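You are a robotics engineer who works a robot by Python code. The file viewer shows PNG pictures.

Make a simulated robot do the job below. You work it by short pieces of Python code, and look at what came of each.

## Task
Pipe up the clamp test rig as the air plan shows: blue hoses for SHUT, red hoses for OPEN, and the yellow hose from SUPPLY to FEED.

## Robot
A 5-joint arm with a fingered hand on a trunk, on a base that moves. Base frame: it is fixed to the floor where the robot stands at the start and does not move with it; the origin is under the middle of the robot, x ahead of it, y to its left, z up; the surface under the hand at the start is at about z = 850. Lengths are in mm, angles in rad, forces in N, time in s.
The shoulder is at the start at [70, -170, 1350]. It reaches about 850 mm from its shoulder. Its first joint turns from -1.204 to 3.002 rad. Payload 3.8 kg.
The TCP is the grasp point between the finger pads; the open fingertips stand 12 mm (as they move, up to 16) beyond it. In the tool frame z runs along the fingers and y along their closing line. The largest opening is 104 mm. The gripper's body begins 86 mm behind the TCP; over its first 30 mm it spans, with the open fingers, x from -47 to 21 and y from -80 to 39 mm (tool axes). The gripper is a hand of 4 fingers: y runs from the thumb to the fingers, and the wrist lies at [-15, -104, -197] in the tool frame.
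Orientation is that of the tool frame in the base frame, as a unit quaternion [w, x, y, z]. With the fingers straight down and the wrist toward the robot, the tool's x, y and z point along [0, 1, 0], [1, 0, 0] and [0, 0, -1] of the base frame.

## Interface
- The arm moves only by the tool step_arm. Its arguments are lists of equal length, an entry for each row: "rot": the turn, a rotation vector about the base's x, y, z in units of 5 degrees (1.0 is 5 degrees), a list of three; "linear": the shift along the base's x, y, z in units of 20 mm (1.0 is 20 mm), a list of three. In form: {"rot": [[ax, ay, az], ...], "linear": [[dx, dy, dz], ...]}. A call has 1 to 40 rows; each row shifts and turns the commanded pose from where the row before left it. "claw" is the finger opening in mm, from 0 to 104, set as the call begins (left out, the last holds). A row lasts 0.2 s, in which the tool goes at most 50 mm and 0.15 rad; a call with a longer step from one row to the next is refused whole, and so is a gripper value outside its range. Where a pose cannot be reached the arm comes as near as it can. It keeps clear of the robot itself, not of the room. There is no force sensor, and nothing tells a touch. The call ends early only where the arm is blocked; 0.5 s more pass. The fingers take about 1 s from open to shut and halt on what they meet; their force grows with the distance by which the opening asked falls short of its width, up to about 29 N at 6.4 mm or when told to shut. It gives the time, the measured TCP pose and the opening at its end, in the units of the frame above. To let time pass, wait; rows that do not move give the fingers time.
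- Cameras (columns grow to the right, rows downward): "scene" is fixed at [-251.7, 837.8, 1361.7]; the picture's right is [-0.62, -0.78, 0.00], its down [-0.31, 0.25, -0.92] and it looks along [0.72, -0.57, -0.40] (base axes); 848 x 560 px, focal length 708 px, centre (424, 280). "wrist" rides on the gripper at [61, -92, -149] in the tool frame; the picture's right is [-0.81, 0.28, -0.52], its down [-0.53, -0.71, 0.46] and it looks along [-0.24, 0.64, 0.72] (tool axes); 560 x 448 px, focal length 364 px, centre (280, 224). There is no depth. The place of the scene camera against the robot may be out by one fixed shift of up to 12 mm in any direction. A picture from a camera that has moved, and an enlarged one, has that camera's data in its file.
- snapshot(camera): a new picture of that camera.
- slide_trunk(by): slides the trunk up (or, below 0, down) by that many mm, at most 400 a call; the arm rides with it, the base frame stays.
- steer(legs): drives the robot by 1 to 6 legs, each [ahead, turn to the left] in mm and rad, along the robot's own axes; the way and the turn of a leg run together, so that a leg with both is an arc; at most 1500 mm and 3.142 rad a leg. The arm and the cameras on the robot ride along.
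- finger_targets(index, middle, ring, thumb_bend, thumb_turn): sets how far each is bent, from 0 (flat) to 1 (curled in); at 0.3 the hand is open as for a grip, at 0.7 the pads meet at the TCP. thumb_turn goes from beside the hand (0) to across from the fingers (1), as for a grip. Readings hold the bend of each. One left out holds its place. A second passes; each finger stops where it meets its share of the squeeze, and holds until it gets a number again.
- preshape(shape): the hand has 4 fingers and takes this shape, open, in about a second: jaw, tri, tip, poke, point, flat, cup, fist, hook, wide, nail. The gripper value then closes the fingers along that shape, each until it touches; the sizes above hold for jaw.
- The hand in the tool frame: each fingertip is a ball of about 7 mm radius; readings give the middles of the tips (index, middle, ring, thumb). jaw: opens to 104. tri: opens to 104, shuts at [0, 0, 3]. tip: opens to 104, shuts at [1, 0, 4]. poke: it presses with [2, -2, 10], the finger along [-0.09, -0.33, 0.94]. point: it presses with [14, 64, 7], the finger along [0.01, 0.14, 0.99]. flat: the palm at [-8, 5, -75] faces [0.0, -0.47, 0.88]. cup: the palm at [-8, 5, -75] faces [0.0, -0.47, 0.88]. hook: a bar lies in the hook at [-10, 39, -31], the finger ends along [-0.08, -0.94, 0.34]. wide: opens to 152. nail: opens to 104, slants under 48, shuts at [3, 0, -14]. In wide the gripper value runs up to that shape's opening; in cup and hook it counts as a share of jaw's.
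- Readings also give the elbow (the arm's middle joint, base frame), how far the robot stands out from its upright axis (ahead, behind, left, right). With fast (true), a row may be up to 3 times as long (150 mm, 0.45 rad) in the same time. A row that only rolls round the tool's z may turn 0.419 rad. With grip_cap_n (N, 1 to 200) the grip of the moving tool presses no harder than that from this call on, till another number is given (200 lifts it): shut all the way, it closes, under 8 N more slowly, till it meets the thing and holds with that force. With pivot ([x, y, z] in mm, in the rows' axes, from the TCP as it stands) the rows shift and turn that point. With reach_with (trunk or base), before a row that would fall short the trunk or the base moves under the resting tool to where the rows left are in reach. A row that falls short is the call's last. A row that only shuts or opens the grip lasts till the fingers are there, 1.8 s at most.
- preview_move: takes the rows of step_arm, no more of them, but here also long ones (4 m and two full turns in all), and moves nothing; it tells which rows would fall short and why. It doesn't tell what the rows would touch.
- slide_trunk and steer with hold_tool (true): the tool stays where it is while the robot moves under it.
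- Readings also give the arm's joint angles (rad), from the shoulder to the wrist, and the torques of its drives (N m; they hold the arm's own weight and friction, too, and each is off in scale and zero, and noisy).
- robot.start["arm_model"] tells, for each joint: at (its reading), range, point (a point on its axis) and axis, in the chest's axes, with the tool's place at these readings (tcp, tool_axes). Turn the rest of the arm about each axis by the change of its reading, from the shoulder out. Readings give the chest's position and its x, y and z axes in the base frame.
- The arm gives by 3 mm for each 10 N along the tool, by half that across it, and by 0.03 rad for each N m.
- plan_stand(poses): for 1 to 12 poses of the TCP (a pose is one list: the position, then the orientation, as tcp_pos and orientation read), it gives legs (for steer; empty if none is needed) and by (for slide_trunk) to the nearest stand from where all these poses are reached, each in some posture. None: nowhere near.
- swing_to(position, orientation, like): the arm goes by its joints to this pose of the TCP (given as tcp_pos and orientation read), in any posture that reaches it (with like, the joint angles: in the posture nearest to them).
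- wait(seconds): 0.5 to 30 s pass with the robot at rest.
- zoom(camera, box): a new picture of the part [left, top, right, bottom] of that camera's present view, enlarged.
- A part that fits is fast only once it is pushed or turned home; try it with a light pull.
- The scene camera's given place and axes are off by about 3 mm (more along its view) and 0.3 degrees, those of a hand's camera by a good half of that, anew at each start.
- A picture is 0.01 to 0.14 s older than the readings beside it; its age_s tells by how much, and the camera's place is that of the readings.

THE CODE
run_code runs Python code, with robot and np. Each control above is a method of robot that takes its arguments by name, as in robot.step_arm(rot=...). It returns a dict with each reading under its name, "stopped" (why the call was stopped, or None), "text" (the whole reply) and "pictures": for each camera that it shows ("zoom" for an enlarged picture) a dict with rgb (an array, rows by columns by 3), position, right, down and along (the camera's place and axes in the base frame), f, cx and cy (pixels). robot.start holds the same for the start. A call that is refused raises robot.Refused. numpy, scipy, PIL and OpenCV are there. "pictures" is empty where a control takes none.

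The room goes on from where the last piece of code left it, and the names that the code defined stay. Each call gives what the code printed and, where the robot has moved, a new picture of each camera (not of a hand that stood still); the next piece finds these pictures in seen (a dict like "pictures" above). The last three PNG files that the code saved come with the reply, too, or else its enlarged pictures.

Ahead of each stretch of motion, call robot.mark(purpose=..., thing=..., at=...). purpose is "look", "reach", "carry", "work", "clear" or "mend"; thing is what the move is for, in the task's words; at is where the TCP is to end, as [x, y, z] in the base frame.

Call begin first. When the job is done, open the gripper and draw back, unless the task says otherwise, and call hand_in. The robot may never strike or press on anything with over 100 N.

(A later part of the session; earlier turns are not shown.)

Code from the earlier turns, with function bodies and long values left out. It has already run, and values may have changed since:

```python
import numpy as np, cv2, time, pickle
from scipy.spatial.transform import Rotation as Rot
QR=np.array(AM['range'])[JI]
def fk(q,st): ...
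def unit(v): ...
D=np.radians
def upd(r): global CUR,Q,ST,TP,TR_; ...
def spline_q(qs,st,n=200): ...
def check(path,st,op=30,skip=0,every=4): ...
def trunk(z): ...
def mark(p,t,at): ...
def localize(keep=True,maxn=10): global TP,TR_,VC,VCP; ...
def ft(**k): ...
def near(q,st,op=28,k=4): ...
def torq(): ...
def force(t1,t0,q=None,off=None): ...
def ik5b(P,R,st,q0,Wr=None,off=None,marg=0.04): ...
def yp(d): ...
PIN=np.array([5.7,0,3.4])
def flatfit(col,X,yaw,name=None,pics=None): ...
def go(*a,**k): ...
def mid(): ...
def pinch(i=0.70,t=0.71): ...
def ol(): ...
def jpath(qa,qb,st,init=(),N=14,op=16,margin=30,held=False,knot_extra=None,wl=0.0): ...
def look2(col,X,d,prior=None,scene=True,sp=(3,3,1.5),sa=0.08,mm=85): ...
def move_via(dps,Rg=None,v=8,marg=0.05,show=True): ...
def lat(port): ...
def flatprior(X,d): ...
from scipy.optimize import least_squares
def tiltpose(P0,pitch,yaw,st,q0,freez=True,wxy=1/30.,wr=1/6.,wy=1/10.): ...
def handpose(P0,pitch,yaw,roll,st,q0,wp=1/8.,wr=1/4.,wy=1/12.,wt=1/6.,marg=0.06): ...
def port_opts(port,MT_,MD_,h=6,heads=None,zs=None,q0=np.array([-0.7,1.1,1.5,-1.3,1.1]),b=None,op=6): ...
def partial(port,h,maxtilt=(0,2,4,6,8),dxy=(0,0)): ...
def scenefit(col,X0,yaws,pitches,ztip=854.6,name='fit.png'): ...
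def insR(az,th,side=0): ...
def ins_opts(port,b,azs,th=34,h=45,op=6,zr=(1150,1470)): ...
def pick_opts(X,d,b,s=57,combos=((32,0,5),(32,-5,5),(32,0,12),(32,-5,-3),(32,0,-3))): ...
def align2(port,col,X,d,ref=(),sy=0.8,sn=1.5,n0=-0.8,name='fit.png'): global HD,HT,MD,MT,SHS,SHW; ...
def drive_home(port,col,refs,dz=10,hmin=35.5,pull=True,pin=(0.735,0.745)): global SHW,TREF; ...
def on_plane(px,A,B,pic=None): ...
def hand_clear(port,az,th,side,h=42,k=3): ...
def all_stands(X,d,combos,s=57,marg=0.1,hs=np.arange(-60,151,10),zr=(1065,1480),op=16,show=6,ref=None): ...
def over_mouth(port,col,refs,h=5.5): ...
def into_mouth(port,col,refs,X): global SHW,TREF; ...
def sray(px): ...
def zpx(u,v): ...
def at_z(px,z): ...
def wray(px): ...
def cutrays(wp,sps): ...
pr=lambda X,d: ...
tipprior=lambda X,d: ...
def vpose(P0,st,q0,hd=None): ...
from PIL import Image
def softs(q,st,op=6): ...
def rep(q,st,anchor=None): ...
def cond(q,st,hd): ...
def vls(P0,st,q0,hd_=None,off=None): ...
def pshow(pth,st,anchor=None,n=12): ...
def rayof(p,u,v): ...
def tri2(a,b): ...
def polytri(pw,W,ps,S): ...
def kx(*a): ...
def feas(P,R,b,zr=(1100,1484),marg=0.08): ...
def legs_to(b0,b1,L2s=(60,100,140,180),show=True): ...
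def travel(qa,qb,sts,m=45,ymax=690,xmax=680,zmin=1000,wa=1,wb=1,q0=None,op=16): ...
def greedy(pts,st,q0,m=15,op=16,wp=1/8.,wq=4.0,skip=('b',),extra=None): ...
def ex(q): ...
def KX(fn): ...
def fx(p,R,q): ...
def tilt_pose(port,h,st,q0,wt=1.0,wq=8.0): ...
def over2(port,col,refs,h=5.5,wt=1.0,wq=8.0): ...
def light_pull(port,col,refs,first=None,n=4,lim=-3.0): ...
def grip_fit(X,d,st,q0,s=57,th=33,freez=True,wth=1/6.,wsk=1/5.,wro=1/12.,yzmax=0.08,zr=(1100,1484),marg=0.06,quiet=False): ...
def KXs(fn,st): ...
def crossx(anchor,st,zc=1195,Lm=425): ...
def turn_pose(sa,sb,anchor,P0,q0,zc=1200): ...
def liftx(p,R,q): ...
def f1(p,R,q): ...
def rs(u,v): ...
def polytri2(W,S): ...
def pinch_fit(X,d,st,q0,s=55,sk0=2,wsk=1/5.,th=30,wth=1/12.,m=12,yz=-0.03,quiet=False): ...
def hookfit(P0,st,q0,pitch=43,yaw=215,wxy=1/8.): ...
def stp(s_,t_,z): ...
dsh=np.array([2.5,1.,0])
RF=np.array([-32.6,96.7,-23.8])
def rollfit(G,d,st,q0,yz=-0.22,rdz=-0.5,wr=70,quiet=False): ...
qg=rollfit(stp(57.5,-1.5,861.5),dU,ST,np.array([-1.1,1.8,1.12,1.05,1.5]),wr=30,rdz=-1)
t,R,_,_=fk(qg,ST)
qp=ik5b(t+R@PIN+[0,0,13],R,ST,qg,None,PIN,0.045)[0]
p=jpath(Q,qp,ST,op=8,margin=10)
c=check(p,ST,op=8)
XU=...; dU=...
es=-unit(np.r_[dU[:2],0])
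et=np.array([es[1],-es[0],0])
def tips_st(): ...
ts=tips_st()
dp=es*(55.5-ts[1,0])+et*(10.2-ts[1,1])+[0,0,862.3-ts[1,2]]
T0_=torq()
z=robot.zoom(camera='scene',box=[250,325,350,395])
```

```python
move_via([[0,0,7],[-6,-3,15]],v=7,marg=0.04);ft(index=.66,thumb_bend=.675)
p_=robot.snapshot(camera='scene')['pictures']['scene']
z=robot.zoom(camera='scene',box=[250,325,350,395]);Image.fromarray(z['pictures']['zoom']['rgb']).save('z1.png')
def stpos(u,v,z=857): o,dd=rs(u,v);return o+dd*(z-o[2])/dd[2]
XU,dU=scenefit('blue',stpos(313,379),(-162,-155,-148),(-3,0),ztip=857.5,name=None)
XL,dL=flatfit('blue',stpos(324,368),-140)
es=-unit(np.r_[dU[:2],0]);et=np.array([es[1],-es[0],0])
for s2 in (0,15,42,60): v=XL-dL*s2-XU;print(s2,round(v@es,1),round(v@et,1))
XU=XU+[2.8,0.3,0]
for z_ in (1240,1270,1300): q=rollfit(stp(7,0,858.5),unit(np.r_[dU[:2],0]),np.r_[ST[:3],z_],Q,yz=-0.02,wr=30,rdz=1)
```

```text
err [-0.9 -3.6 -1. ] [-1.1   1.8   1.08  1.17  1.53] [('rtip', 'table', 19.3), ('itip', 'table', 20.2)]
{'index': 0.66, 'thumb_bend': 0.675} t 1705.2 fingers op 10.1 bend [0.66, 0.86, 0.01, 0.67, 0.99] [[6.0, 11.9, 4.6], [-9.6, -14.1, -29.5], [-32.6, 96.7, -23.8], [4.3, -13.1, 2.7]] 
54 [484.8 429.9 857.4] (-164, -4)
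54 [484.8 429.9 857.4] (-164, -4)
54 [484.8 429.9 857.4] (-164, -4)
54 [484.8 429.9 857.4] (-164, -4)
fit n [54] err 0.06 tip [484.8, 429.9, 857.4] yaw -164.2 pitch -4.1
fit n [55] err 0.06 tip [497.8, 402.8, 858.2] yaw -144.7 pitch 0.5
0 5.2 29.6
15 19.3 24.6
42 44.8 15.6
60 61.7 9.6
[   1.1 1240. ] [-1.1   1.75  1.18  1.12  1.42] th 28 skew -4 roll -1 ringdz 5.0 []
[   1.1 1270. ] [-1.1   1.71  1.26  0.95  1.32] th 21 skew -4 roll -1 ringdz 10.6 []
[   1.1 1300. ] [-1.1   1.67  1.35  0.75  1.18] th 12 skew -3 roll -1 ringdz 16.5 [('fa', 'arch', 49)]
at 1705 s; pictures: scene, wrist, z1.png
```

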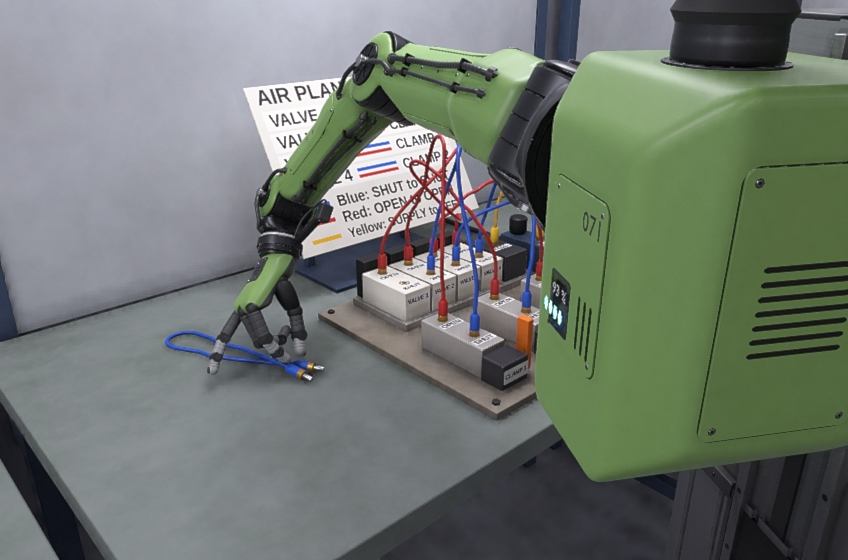

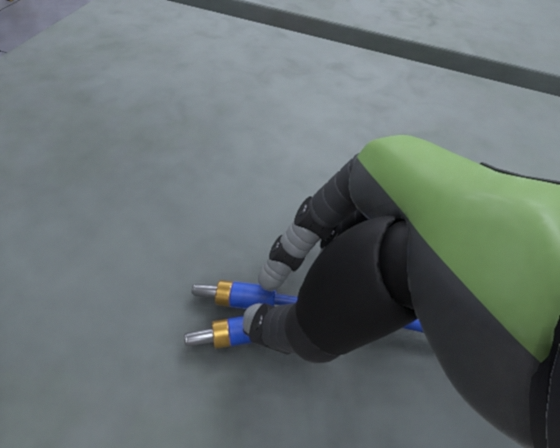

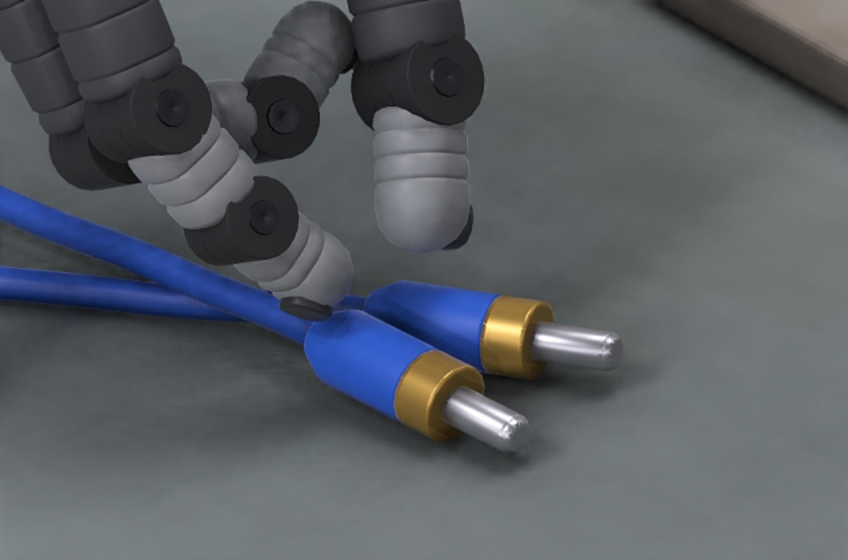

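```python
trunk(1290)
dUh=unit(np.r_[dU[:2],0])
qg=rollfit(stp(6,0,858.5),dUh,ST,Q,yz=-0.03,wr=30,rdz=1);t,R,_,_=fk(qg,ST)
qp=ik5b(t+R@PIN+[0,0,14],R,ST,qg,None,PIN,0.045)[0]
p=jpath(Q,qp,ST,op=8,margin=10);c=check(p,ST,op=8)
if c[0]>5:
    go(p,v=12,w=0.08,acc=4,v1=3,quiet=True)
    print(tips_st())
    X,d=look2('blue',XU,dU,prior=flatprior,scene=False,sp=(4,4,1.5),sa=0.1)
    z=robot.zoom(camera='wrist',box=[180,230,400,410]);Image.fromarray(z['pictures']['zoom']['rgb']).save('z2.png')
    z=robot.zoom(camera='scene',box=[260,330,360,400]);Image.fromarray(z['pictures']['zoom']['rgb']).save('z1.png')
```

```text
t 1706.4 stopped None tcp [537.3, 434.6, 929.4] op 10.1 st [-65.1, 397.8, 1.103, 1291.9] q [-1.1, 1.8, 1.08, 1.17, 1.53] model-meas [-0.8, 0.6, 1.0] 0.24
[   1.1 1291.9] [-1.1   1.68  1.33  0.8   1.25] th 15 skew -4 roll -1 ringdz 14.0 [('fa', 'arch', 49)]
path: min clear (14.0, 'ttip', 'table') at 1.0 self 251 z 874.0 930.0 len 67.0
[[  5.6 -13.5 871. ]
 [  5.4  12.2 872.1]
 [ 56.  -95.5 886. ]]
fit n [4] err 0.17 tip [490.4, 431.4, 856.3] yaw -156.8 pitch -5.1
  theta 23.4 side -10.7 {'i': [5.4, 12.4, 14.5], 'm': [27.9, -18.3, 39.6], 'r': [67.1, 87.0, 25.2], 't': [2.0, -13.1, 15.5]} op 10.1
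at 1709 s; pictures: scene, wrist, z2.png, z1.png
```

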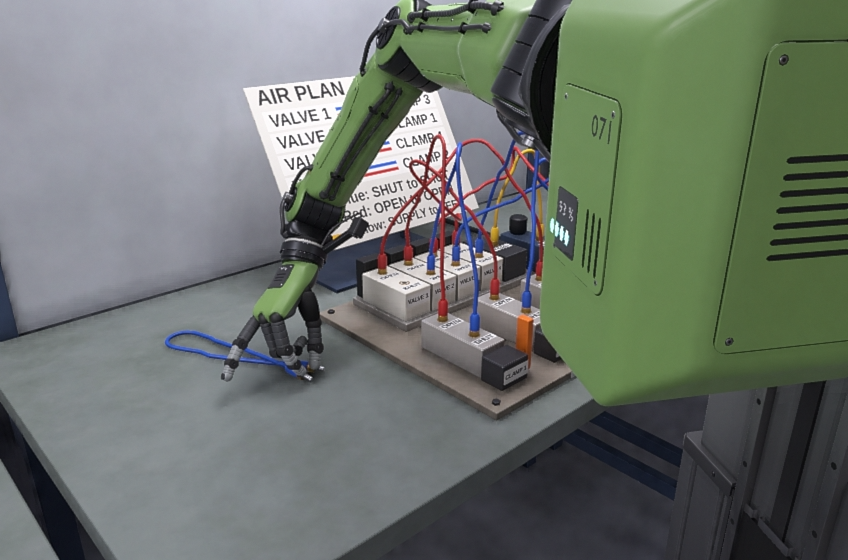

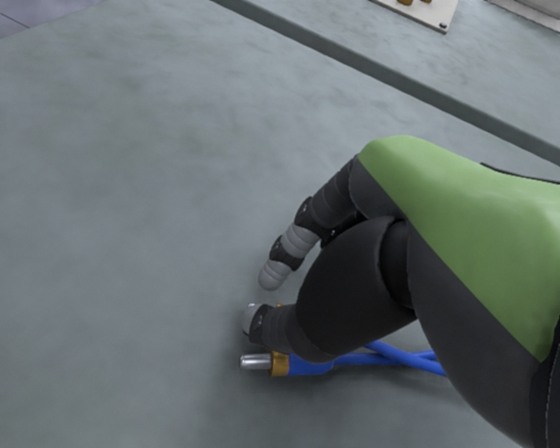

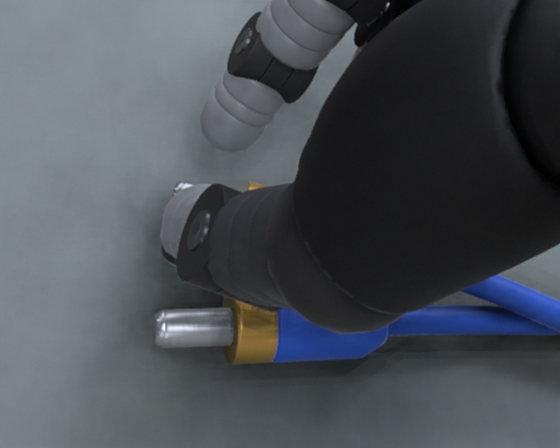

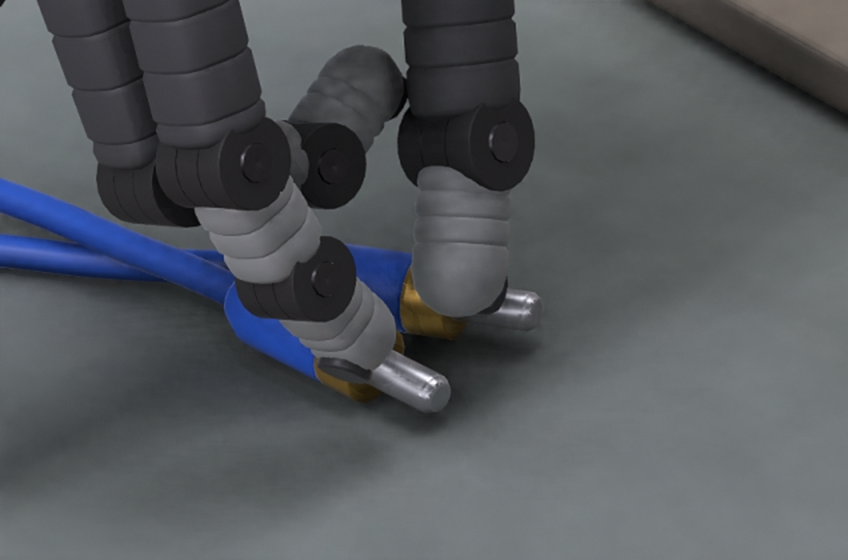

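```python
Xw,dw=look2('blue',XL+[2.5,0.5,0],dL,prior=flatprior,scene=False,sp=(4,4,1.5),sa=0.05);sh=Xw-XL;print(sh)
XU=XU-[2.8,0.3,0]+np.r_[sh[:2],0]
ts=tips_st();print(ts);mm_=(ts[0]+ts[1])/2;dp=es*(7-mm_[0])+et*(0-mm_[1])+[0,0,859.3-mm_[2]];print(dp)
T0_=torq();move_via([dp*[1,1,0.4],dp],v=4,marg=0.04);F=force(torq(),T0_)[0];print(F,tips_st())
if F[2]<3.5: print(pinch(.708,.718),force(torq(),T0_)[0])
z=robot.zoom(camera='wrist',box=[180,230,400,410]);Image.fromarray(z['pictures']['zoom']['rgb']).save('z2.png')
z=robot.zoom(camera='scene',box=[260,330,360,400]);Image.fromarray(z['pictures']['zoom']['rgb']).save('z1.png')
```

```text
fit n [38] err 0.05 tip [499.8, 404.0, 857.7] yaw -145.2 pitch -0.6
  theta 18.8 side -22.4 {'i': [14.7, 39.3, 13.3], 'm': [28.6, 5.5, 40.5], 'r': [89.3, 100.3, 27.7], 't': [6.2, 15.0, 14.4]} op 10.1
[ 1.94  1.27 -0.51]
[[  6.2 -12.3 871. ]
 [  6.   13.4 872.1]
 [ 56.6 -94.3 886. ]]
[  0.72   0.77 -12.25]
err [0.7 2.9 1. ] [-1.1   1.69  1.33  0.8   1.25] [('itip', 'table', 0.7), ('ttip', 'table', 1.3)]
[0.8 0.1 1.6] [[  7.1 -13.  858.1]
 [  6.4  10.9 860. ]
 [ 58.3 -94.3 873.5]]
{'index': 0.708, 'thumb_bend': 0.718, 'thumb_turn': 0.965} t 1711.0 fingers op 0.2 bend [0.68, 0.86, 0.01, 0.71, 0.99] [[6.4, 8.3, 4.8], [-9.6, -14.1, -29.5], [-32.6, 96.7, -23.8], [7.2, -9.1, 2.8]] 
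   pinch op 0.0 apart 9.2
False [-1.7  0.6  3.1]
at 1712 s; pictures: scene, wrist, z2.png, z1.png
```

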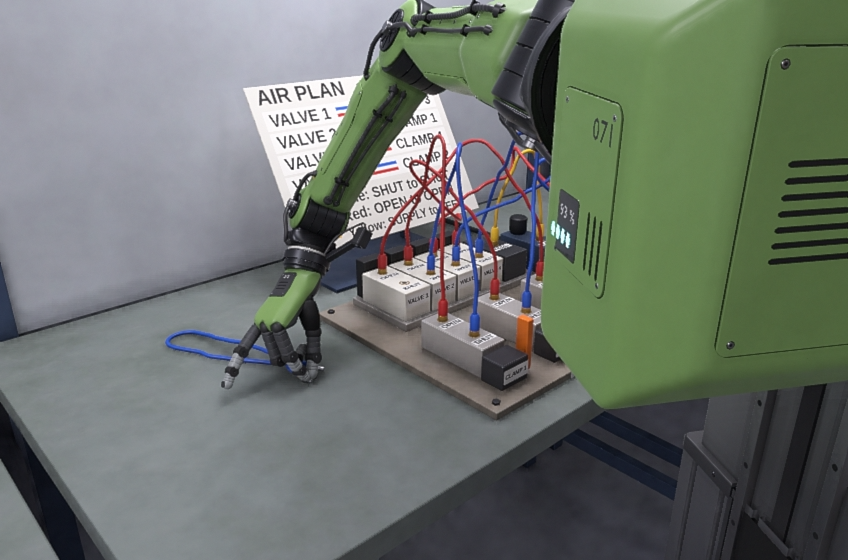

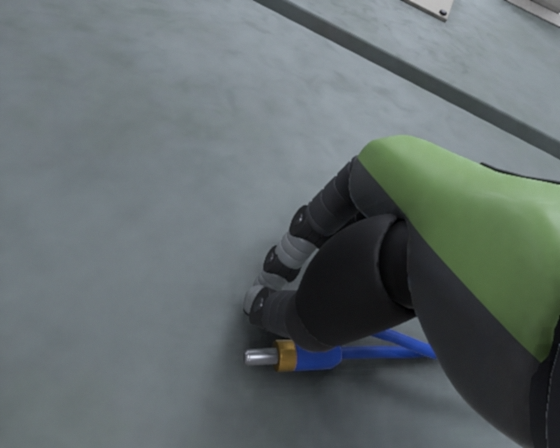

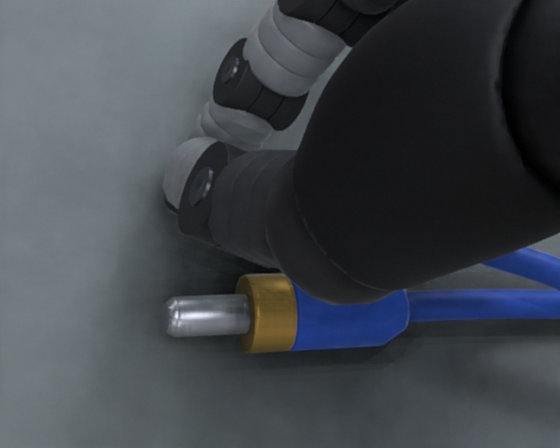

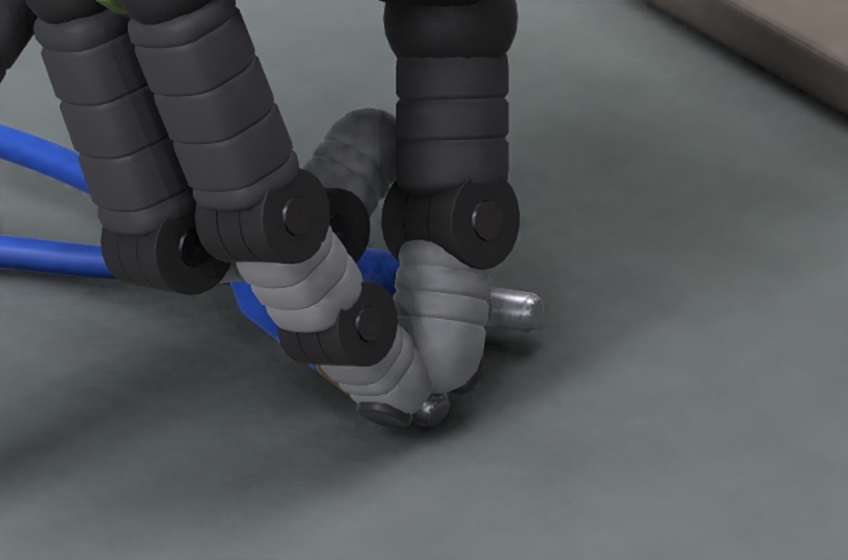

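```python
move_via([[0,0,1.0]],v=3,marg=0.04,show=False);ft(index=.52,thumb_bend=.67)
ts=tips_st();print(ts);m=mid();th_=TP+TR_@np.array(CUR['fingertips'][3]);offT=TR_.T@(th_-TP)
piv=stp(86,0,0)[:2];v0=stp(9,10,0)[:2]-piv;qs=[Q];t,R0_,_,_=fk(Q,ST);e0=th_-(t+R0_@offT)
for a in (0,-10,-20,-29):
    c_,s_=np.cos(D(a)),np.sin(D(a));P_=np.r_[piv+np.array([[c_,-s_],[s_,c_]])@v0,859.6]
    Rg=Rot.from_rotvec([0,0,D(a*0.6)]).as_matrix()@R0_
    q,e,er=ik5b(P_-e0,Rg,ST,qs[-1],None,offT,0.045);qs.append(q);t,R,_,_=fk(q,ST);print(P_.round(),q.round(2),round(e,2),yp(R[:,0]),R[2,1].round(2),'index z',(t+R@np.array(CUR['fingertips'][0]))[2].round(1),'ring z',(t+R@RF)[2].round(1))
```

```text
{'index': 0.52, 'thumb_bend': 0.67} t 1714.1 fingers op 23.9 bend [0.52, 0.86, 0.01, 0.67, 0.99] [[5.4, 29.9, 4.2], [-9.6, -14.1, -29.5], [-32.6, 96.7, -23.8], [4.9, -9.7, 1.7]] 
[[  9.1 -29.2 858.4]
 [  7.2  10.3 861.2]
 [ 58.3 -92.6 874.2]]
[498. 424. 860.] [-1.1   1.68  1.33  0.8   1.25] 0.01 (-169, 15) -0.02 index z 856.9 ring z 872.8
[494. 437. 860.] [-1.06  1.66  1.36  0.74  1.33] 0.01 (-175, 16) -0.01 index z 857.2 ring z 872.6
[492. 450. 860.] [-1.03  1.64  1.4   0.67  1.41] 0.02 (180, 17) -0.01 index z 857.2 ring z 872.1
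[492. 462. 860.] [-1.    1.62  1.43  0.6   1.49] 0.02 (175, 18) -0.01 index z 857.2 ring z 871.5
at 1714 s; pictures: scene, wrist
```

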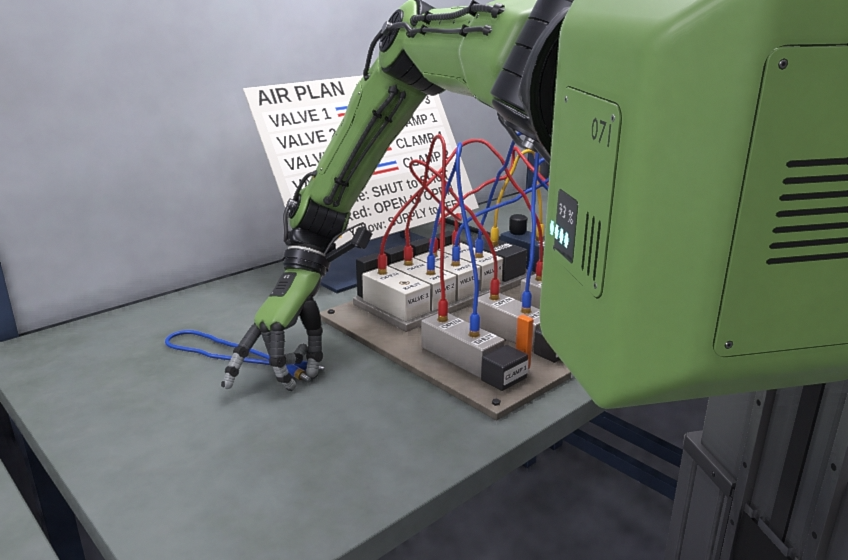

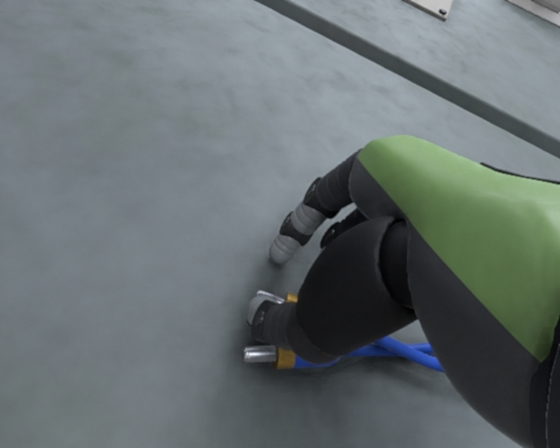

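```python
v0=stp(7.5,10,0)[:2]-piv;qs=[Q]
for a in (-8,-18,-29):
    c_,s_=np.cos(D(a)),np.sin(D(a));P_=np.r_[piv+np.array([[c_,-s_],[s_,c_]])@v0,860.9]
    qs.append(ik5b(P_-e0,Rot.from_rotvec([0,0,D(a*0.6)]).as_matrix()@R0_,ST,qs[-1],None,offT,0.045)[0])
go(spline_q(qs,ST),v=5,w=0.05,acc=4,v1=3,quiet=True)
move_via([[0,-2,8],[14,-2,17]],v=7,marg=0.04,show=False)
z=robot.zoom(camera='scene',box=[220,325,350,415]);Image.fromarray(z['pictures']['zoom']['rgb']).save('z1.png')
```

```text
at 1718 s; pictures: scene, wrist, z1.png
```

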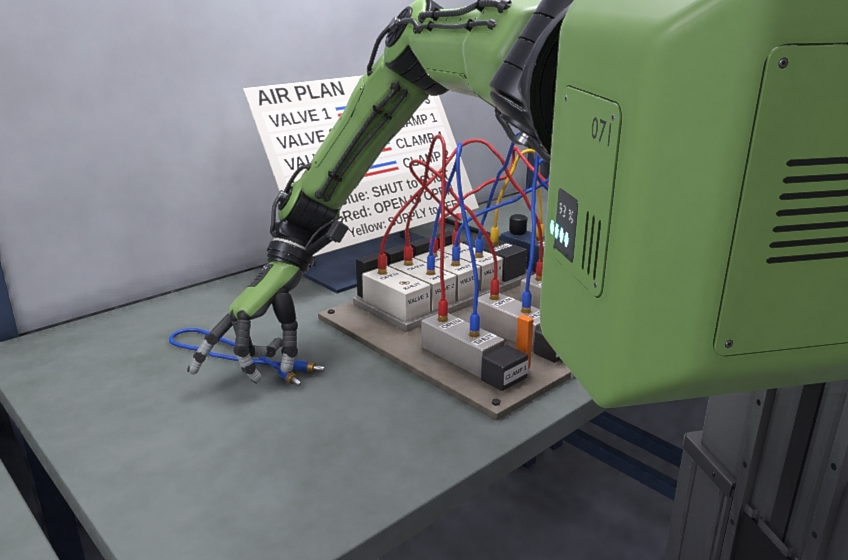

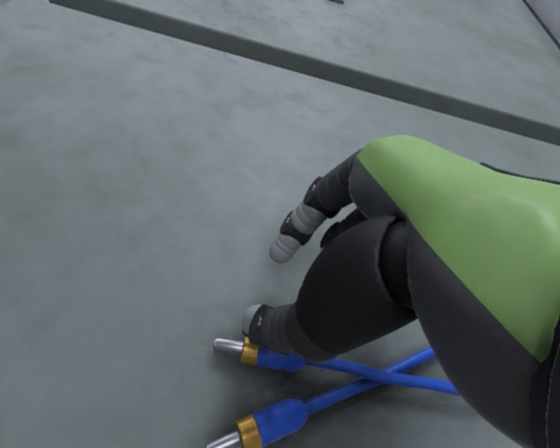

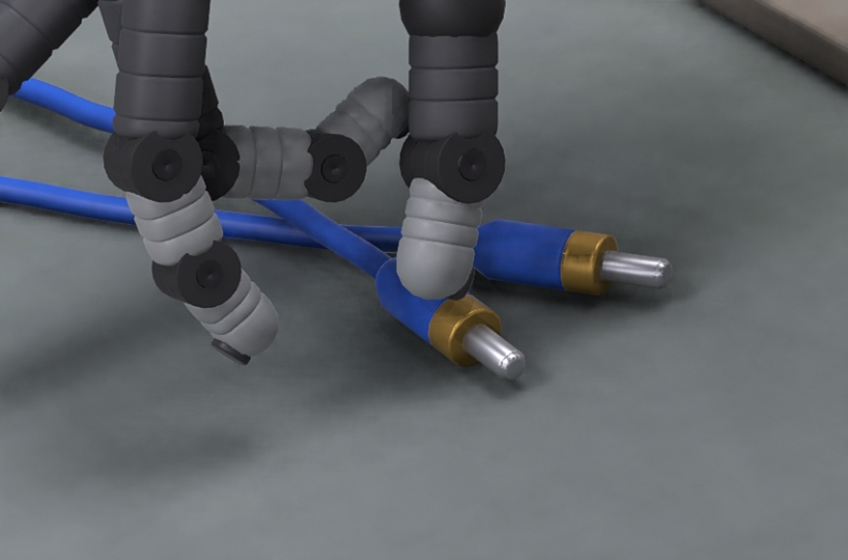

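```python
XU,dU=scenefit('blue',stpos(299,383),(-178,-170,-162),(-3,0),ztip=857.5,name=None)
XL,dL=flatfit('blue',stpos(323,368),-140)
XUw,dUw=look2('blue',XU+[2,1,0],dU,prior=flatprior,scene=False,sp=(4,4,1.5),sa=0.1)
es=-unit(np.r_[dU[:2],0]);et=np.array([es[1],-es[0],0])
for s2 in (0,15,42,60,80): v=XL-dL*s2-XU;print(s2,round(v@es,1),round(v@et,1))
pw=seen['wrist'] if 'wrist' in seen else None
for u,v in ((305,408),(330,398),(355,388),(385,376)):
    o,dd=rayof(pw,u,v);P_=o+dd*(855-o[2])/dd[2];w=P_-XUw;print('lower hose',round(w@es,1),round(w@et,1))
```

```text
56 [491.  449.  857.5] (175, 9)
56 [485.2 448.8 857.5] (-175, -2)
56 [491.  449.  857.5] (175, 9)
56 [491.  449.  857.5] (175, 9)
fit n [56] err 0.08 tip [491.0, 449.0, 857.5] yaw 175.4 pitch 9.3
fit n [65] err 0.08 tip [497.8, 402.8, 858.1] yaw -144.0 pitch 0.3
fit n [39] err 0.07 tip [488.5, 449.3, 855.8] yaw -175.0 pitch -6.3
  theta 26.9 side -8.4 {'i': [24.9, 51.2, 19.3], 'm': [47.8, 2.0, 43.2], 'r': [81.7, 109.0, 27.7], 't': [20.0, 7.0, 20.0]} op 28.5
0 10.5 45.6
15 21.9 35.8
42 42.4 18.2
60 56.0 6.5
80 71.2 -6.5
lower hose 55.2 15.3
lower hose 66.1 6.6
lower hose 77.7 -2.7
lower hose 92.5 -14.6
at 1718 s; pictures: 3820_zoom.png, 3821_zoom.png, 3822_zoom.png
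```

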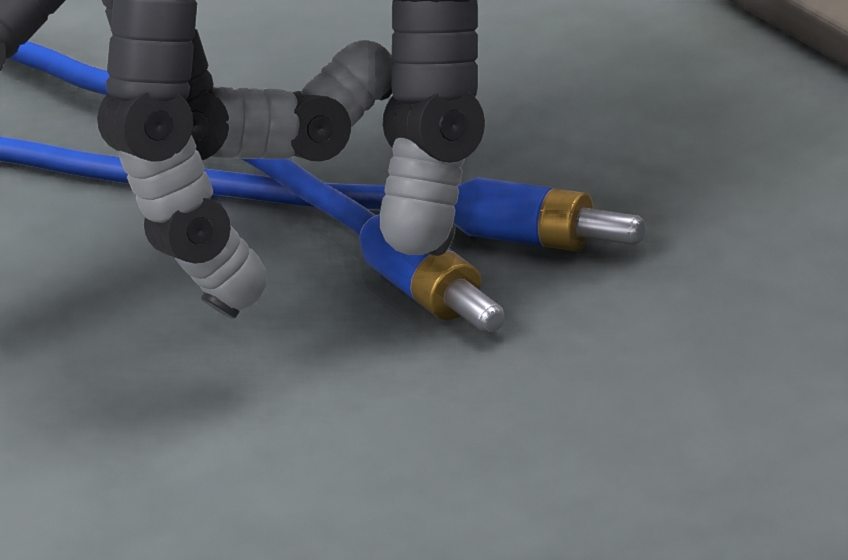

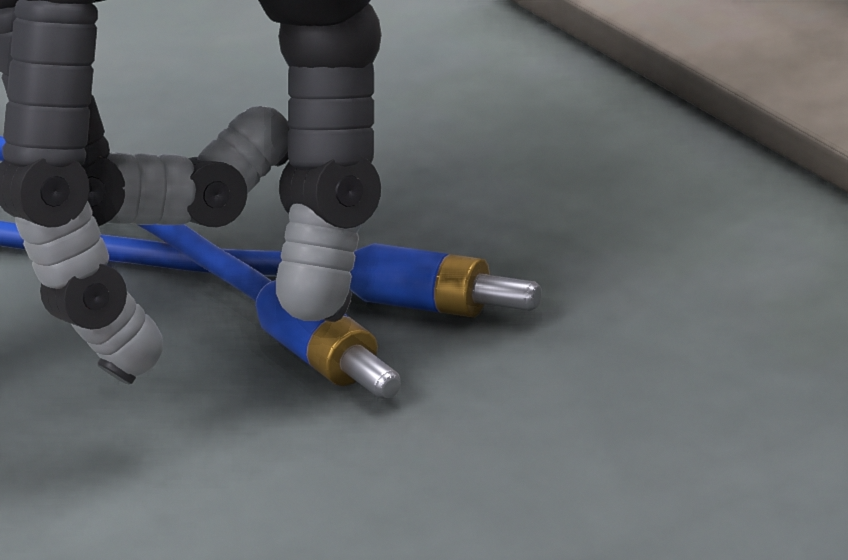

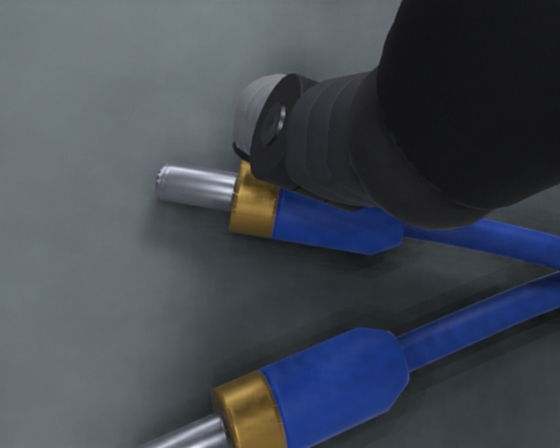

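```python
XU,dU=XUw,dUw;es=-unit(np.r_[dU[:2],0]);et=np.array([es[1],-es[0],0])
ft(index=.645,thumb_bend=.68)
qg=rollfit(stp(55,-1.0,861.3),dU,ST,Q,yz=-0.14,wr=30,rdz=-0.5);t,R,_,_=fk(qg,ST)
qp=ik5b(t+R@PIN+[0,0,14],R,ST,qg,None,PIN,0.045)[0]
p=spline_q([Q,qp],ST);c=check(p,ST,op=8)
if c[0]>8:
    go(p,v=10,w=0.07,acc=4,v1=3,quiet=True)
    XU,dU=look2('blue',XU,dU,prior=flatprior,scene=False,sp=(4,4,1.5),sa=0.1);es=-unit(np.r_[dU[:2],0]);et=np.array([es[1],-es[0],0])
    Xw,dw=look2('blue',XL+[2,1.2,0],dL,prior=flatprior,scene=False,sp=(4,4,1.5),sa=0.05)
    for s2 in (42,48,60): v=Xw-dw*s2-XU;print(s2,round(v@es,1),round(v@et,1))
    print(tips_st())
    z=robot.zoom(camera='wrist',box=[130,230,360,410]);Image.fromarray(z['pictures']['zoom']['rgb']).save('z2.png')
```

```text
{'index': 0.645, 'thumb_bend': 0.68} t 1718.7 fingers op 10.5 bend [0.64, 0.86, 0.01, 0.69, 0.99] [[6.3, 15.6, 4.4], [-9.6, -14.1, -29.5], [-32.6, 96.7, -23.8], [5.4, -11.0, 4.3]] 
[   1.1 1291.9] [-1.1   1.77  1.31  0.62  1.43] th 16 skew -3 roll -8 ringdz 6.7 []
path: min clear (15.6, 'itip', 'table') at 1.0 self 252 z 877.0 879.0 len 43.0
fit n [62] err 0.09 tip [489.2, 448.5, 855.6] yaw -174.6 pitch -7.0
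  theta 20.0 side -1.9 {'i': [58.4, 13.4, 10.3], 'm': [84.0, -17.2, 36.7], 'r': [107.3, 92.9, 23.5], 't': [58.4, -13.2, 10.1]} op 10.5
fit n [54] err 0.08 tip [502.0, 403.8, 854.9] yaw -144.9 pitch -8.1
  theta 26.5 side -30.7 {'i': [73.5, 26.4, 12.2], 'm': [83.5, -14.1, 35.5], 'r': [155.6, 72.0, 20.1], 't': [60.6, 3.1, 11.9]} op 10.5
42 44.7 25.2
48 49.9 22.2
60 60.2 16.4
[[ 57.  -14.6 871.1]
 [ 56.6  11.9 874.3]
 [105.1 -95.1 880.1]]
at 1720 s; pictures: scene, wrist, z2.png
```

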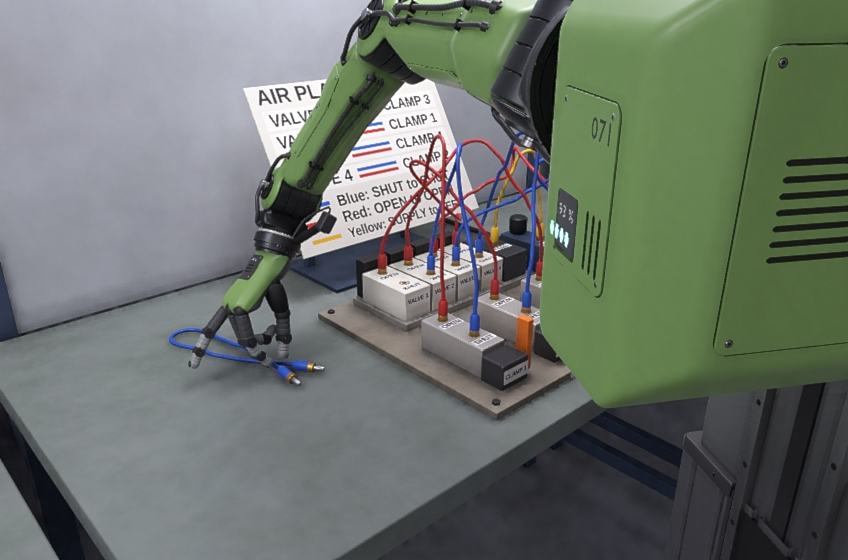

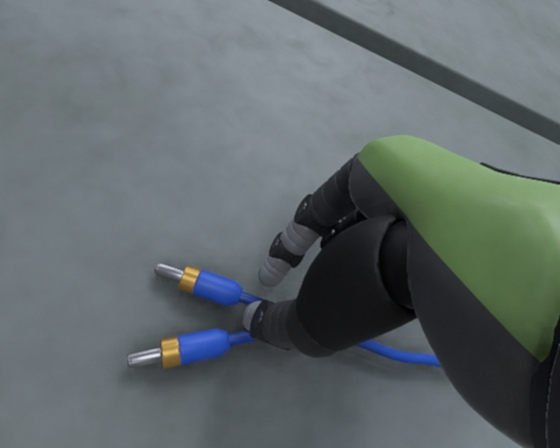

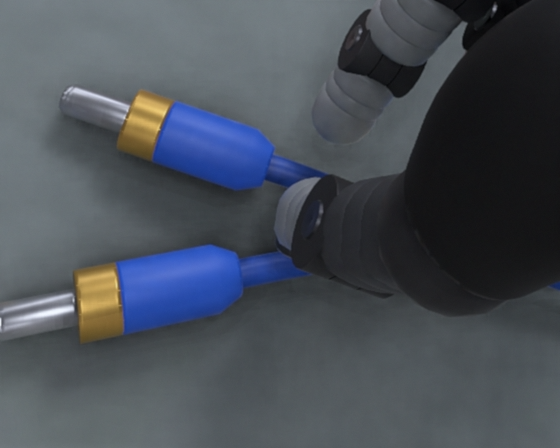

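```python
import inspect
print(tips_st())
p=robot.snapshot(camera='wrist')
from PIL import Image
Image.fromarray(p['pictures']['wrist']['rgb']).resize((1120,896),Image.LANCZOS).save('/tmp/w.png')
p2=robot.snapshot(camera='scene')
Image.fromarray(p2['pictures']['scene']['rgb']).save('/tmp/s.png')
```

```text
[[ 57.  -14.6 871.1]
 [ 56.6  11.9 874.3]
 [105.1 -95.1 880.1]]
at 1720 s; pictures: w.png, s.png
```

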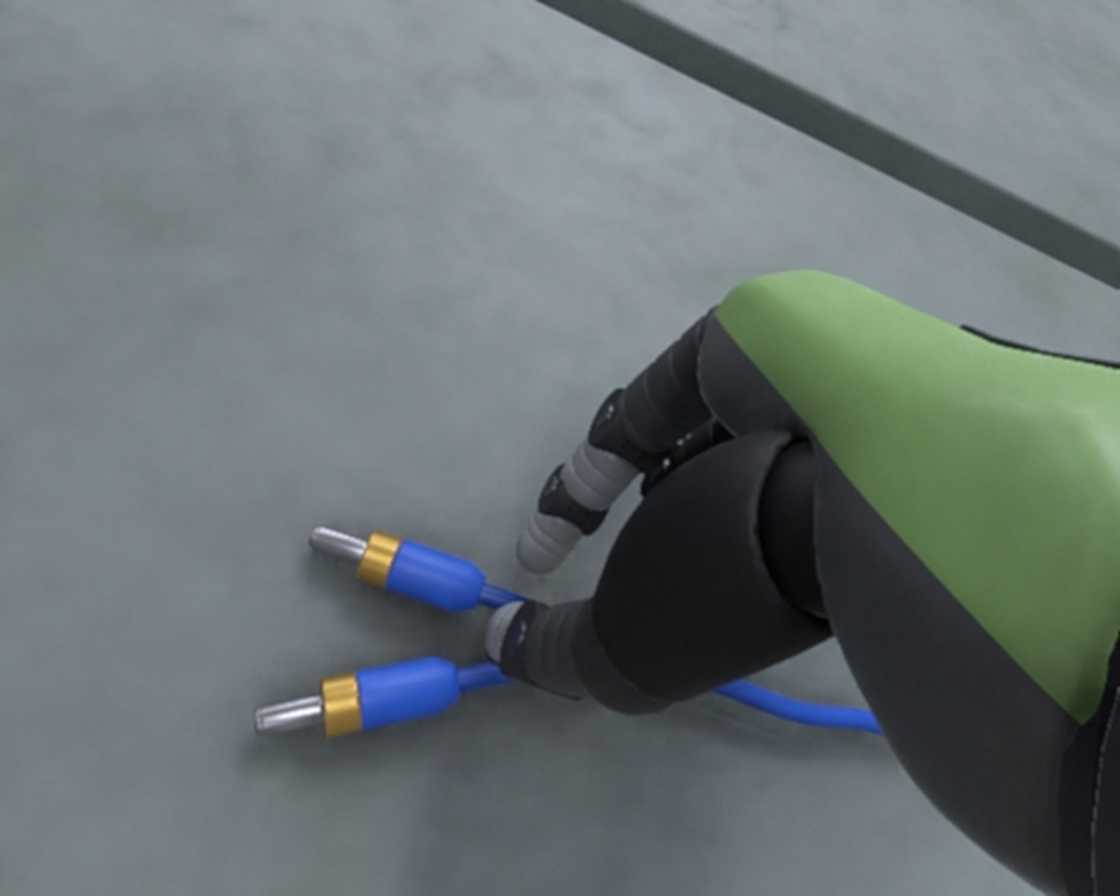

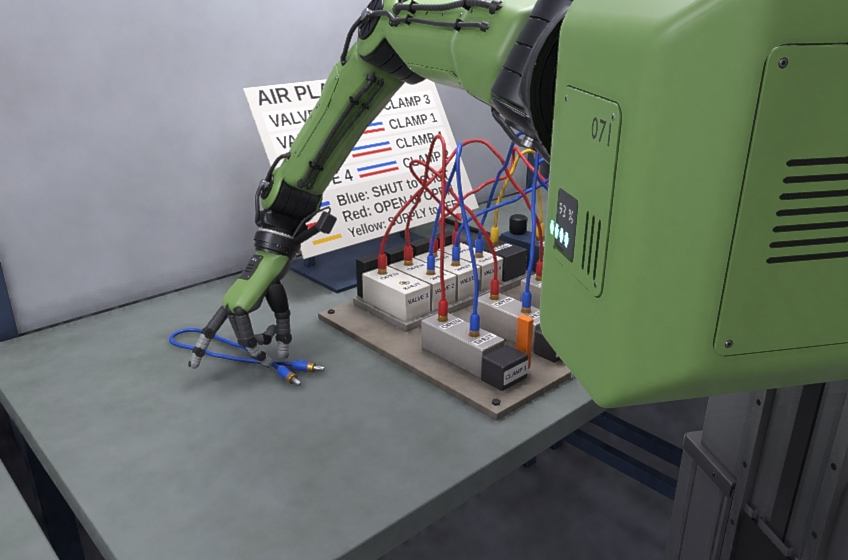

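```python
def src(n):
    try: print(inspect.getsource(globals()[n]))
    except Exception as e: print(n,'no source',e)
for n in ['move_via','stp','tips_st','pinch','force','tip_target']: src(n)
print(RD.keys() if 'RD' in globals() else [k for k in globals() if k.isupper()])
```

```text
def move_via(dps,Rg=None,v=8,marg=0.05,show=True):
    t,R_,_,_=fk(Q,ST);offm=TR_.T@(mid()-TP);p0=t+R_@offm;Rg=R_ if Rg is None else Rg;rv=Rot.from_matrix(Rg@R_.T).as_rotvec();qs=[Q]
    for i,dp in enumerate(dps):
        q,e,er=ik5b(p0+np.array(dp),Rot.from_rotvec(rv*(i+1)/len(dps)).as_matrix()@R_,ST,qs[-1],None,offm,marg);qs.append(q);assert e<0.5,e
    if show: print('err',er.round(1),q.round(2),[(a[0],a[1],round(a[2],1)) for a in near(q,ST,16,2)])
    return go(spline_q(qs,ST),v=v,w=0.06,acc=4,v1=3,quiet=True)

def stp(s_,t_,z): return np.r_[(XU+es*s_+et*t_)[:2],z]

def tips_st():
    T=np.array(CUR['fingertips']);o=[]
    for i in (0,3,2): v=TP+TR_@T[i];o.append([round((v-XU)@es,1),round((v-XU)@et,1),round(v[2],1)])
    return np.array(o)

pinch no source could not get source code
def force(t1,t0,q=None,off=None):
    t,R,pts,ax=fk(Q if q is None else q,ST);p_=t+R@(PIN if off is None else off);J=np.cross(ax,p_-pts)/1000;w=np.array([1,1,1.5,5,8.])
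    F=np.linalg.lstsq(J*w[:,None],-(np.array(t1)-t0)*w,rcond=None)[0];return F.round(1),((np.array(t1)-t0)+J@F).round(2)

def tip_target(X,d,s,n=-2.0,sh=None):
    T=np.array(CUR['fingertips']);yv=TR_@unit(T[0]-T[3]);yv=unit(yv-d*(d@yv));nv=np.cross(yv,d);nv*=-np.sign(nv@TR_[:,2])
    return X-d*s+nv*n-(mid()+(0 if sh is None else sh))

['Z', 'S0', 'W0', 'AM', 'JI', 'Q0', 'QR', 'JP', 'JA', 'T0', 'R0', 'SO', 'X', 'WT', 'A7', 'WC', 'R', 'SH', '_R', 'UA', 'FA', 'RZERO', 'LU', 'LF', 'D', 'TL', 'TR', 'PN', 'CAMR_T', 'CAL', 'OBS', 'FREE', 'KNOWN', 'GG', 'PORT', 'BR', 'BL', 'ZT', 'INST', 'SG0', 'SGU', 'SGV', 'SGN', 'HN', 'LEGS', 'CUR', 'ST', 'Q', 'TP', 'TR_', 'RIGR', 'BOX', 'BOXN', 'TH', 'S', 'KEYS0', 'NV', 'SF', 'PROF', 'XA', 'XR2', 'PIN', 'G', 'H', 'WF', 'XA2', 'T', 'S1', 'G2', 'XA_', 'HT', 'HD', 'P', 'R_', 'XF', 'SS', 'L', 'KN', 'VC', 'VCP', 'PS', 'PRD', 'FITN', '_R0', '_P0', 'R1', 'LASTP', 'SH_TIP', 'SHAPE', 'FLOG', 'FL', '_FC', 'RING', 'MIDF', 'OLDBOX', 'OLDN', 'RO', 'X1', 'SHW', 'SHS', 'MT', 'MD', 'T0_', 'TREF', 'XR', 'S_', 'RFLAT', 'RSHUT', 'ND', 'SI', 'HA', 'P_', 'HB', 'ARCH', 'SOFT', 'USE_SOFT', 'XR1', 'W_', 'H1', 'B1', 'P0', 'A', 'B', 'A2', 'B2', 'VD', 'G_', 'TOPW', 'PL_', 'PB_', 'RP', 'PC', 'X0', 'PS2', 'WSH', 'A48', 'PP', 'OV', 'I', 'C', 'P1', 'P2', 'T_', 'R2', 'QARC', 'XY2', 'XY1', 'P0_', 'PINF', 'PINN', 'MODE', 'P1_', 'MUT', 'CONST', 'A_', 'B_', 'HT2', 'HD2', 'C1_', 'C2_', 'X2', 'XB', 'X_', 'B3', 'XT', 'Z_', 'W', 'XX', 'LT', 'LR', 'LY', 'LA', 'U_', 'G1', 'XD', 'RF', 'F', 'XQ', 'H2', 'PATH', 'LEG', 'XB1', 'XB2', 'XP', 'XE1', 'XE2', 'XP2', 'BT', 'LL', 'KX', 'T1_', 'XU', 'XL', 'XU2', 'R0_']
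at 1720 s; pictures: none, as the robot has not moved
```

```python
mark('reach','blue hose',stp(54,-2,861))
T0_=torq()
d1=es*-2.9+et*-1.6
r=move_via([d1+np.array([0,0,-4.]),d1+np.array([0,0,-8.])],v=9,marg=0.04)
F1=force(torq(),T0_);print(F1,tips_st())
if abs(F1[0][2])<3.5:
    r=move_via([np.array([0,0,-3.8])],v=6,marg=0.04)
    print(force(torq(),T0_),tips_st())
p=robot.snapshot(camera='wrist')
Image.fromarray(p['pictures']['wrist']['rgb'][180:420,100:400]).resize((1200,960),Image.LANCZOS).save('/tmp/w.png')
```

```text
err [0.4 1.4 0.5] [-1.09  1.77  1.3   0.67  1.44] [('itip', 'table', 6.6), ('ttip', 'table', 10.3)]
(array([ 0.7, -1.1,  1.4]), array([ 0.68, -1.05,  0.05, -0.02,  0.03])) [[ 53.4 -17.4 864. ]
 [ 52.7   9.  867.4]
 [102.1 -97.5 873.4]]
err [0.3 0.9 0.3] [-1.09  1.77  1.31  0.64  1.44] [('itip', 'table', 2.7), ('ttip', 'table', 6.6)]
(array([ 0.7, -1.1,  4.3]), array([ 0.52, -0.61,  0.07,  0.01, -0.04])) [[ 52.6 -17.6 861.3]
 [ 51.8   8.7 864.7]
 [101.2 -97.8 871.5]]
at 1722 s; pictures: scene, wrist, w.png
```

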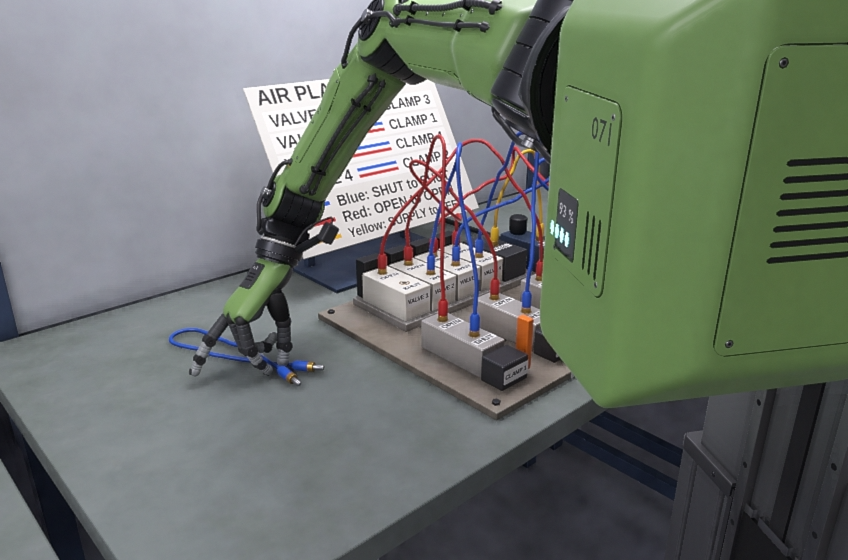

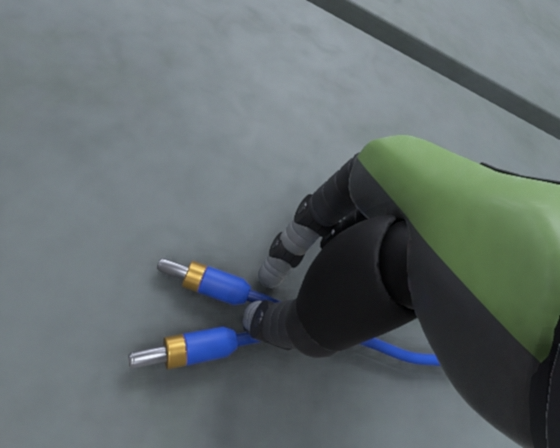

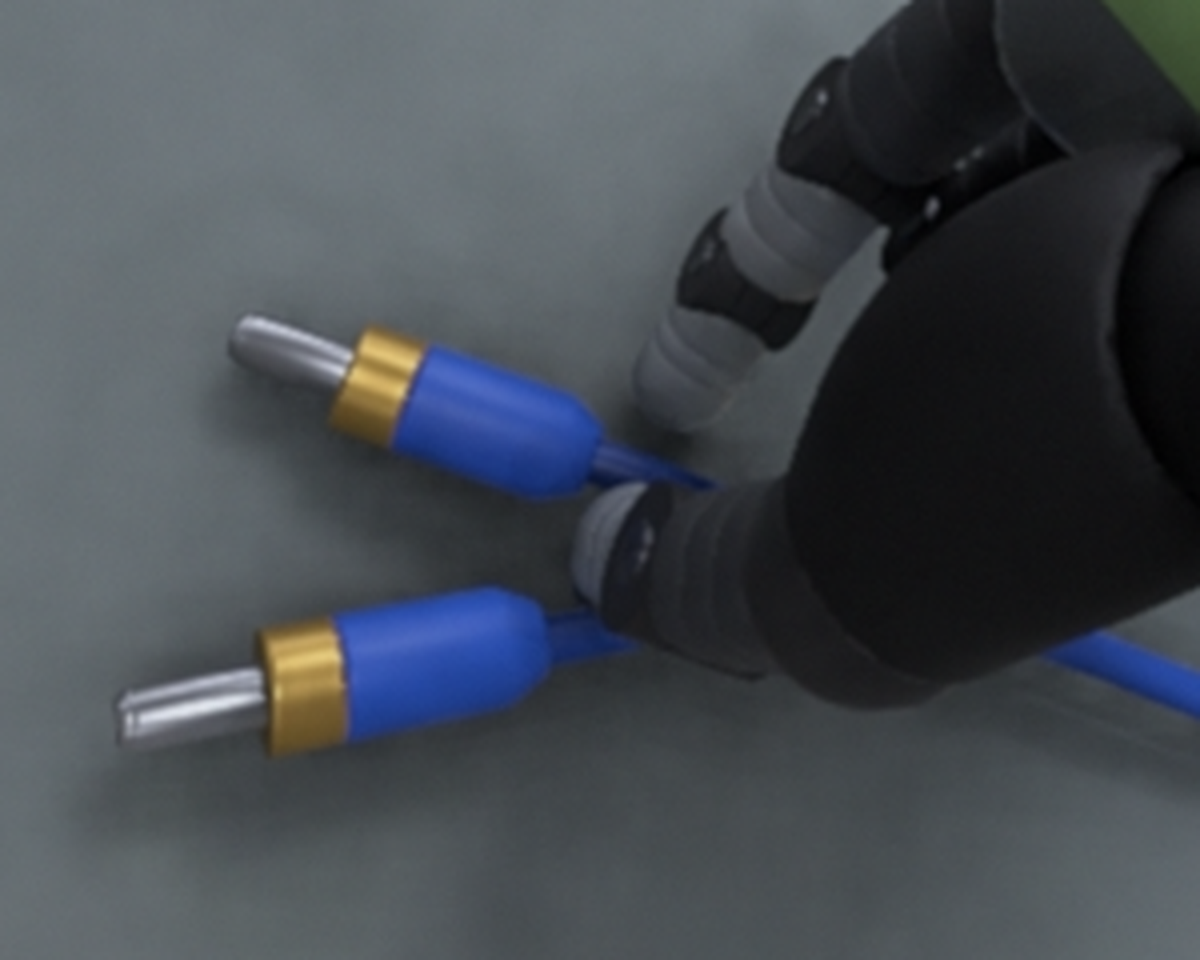

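```python
r=pinch(.71,.72)
print(force(torq(),T0_),tips_st(),CUR.get('opening'))
p=robot.snapshot(camera='wrist')
Image.fromarray(p['pictures']['wrist']['rgb'][180:420,100:400]).resize((1200,960),Image.LANCZOS).save('/tmp/w.png')
```

```text
{'index': 0.71, 'thumb_bend': 0.72, 'thumb_turn': 0.965} t 1723.0 fingers op 2.8 bend [0.69, 0.86, 0.01, 0.69, 1.0] [[6.0, 9.8, 3.6], [-9.6, -14.1, -29.5], [-32.6, 96.7, -23.8], [5.0, -9.4, 2.6]] 
   pinch op 2.8 apart 19.3
(array([ 0.4,  0.2, -0.5]), array([ 0.58, -0.8 ,  0.06, -0.  , -0.01])) [[ 52.8 -11.8 862.3]
 [ 52.7   7.2 865.6]
 [101.2 -97.6 871. ]] 2.8
at 1724 s; pictures: scene, wrist, w.png
```

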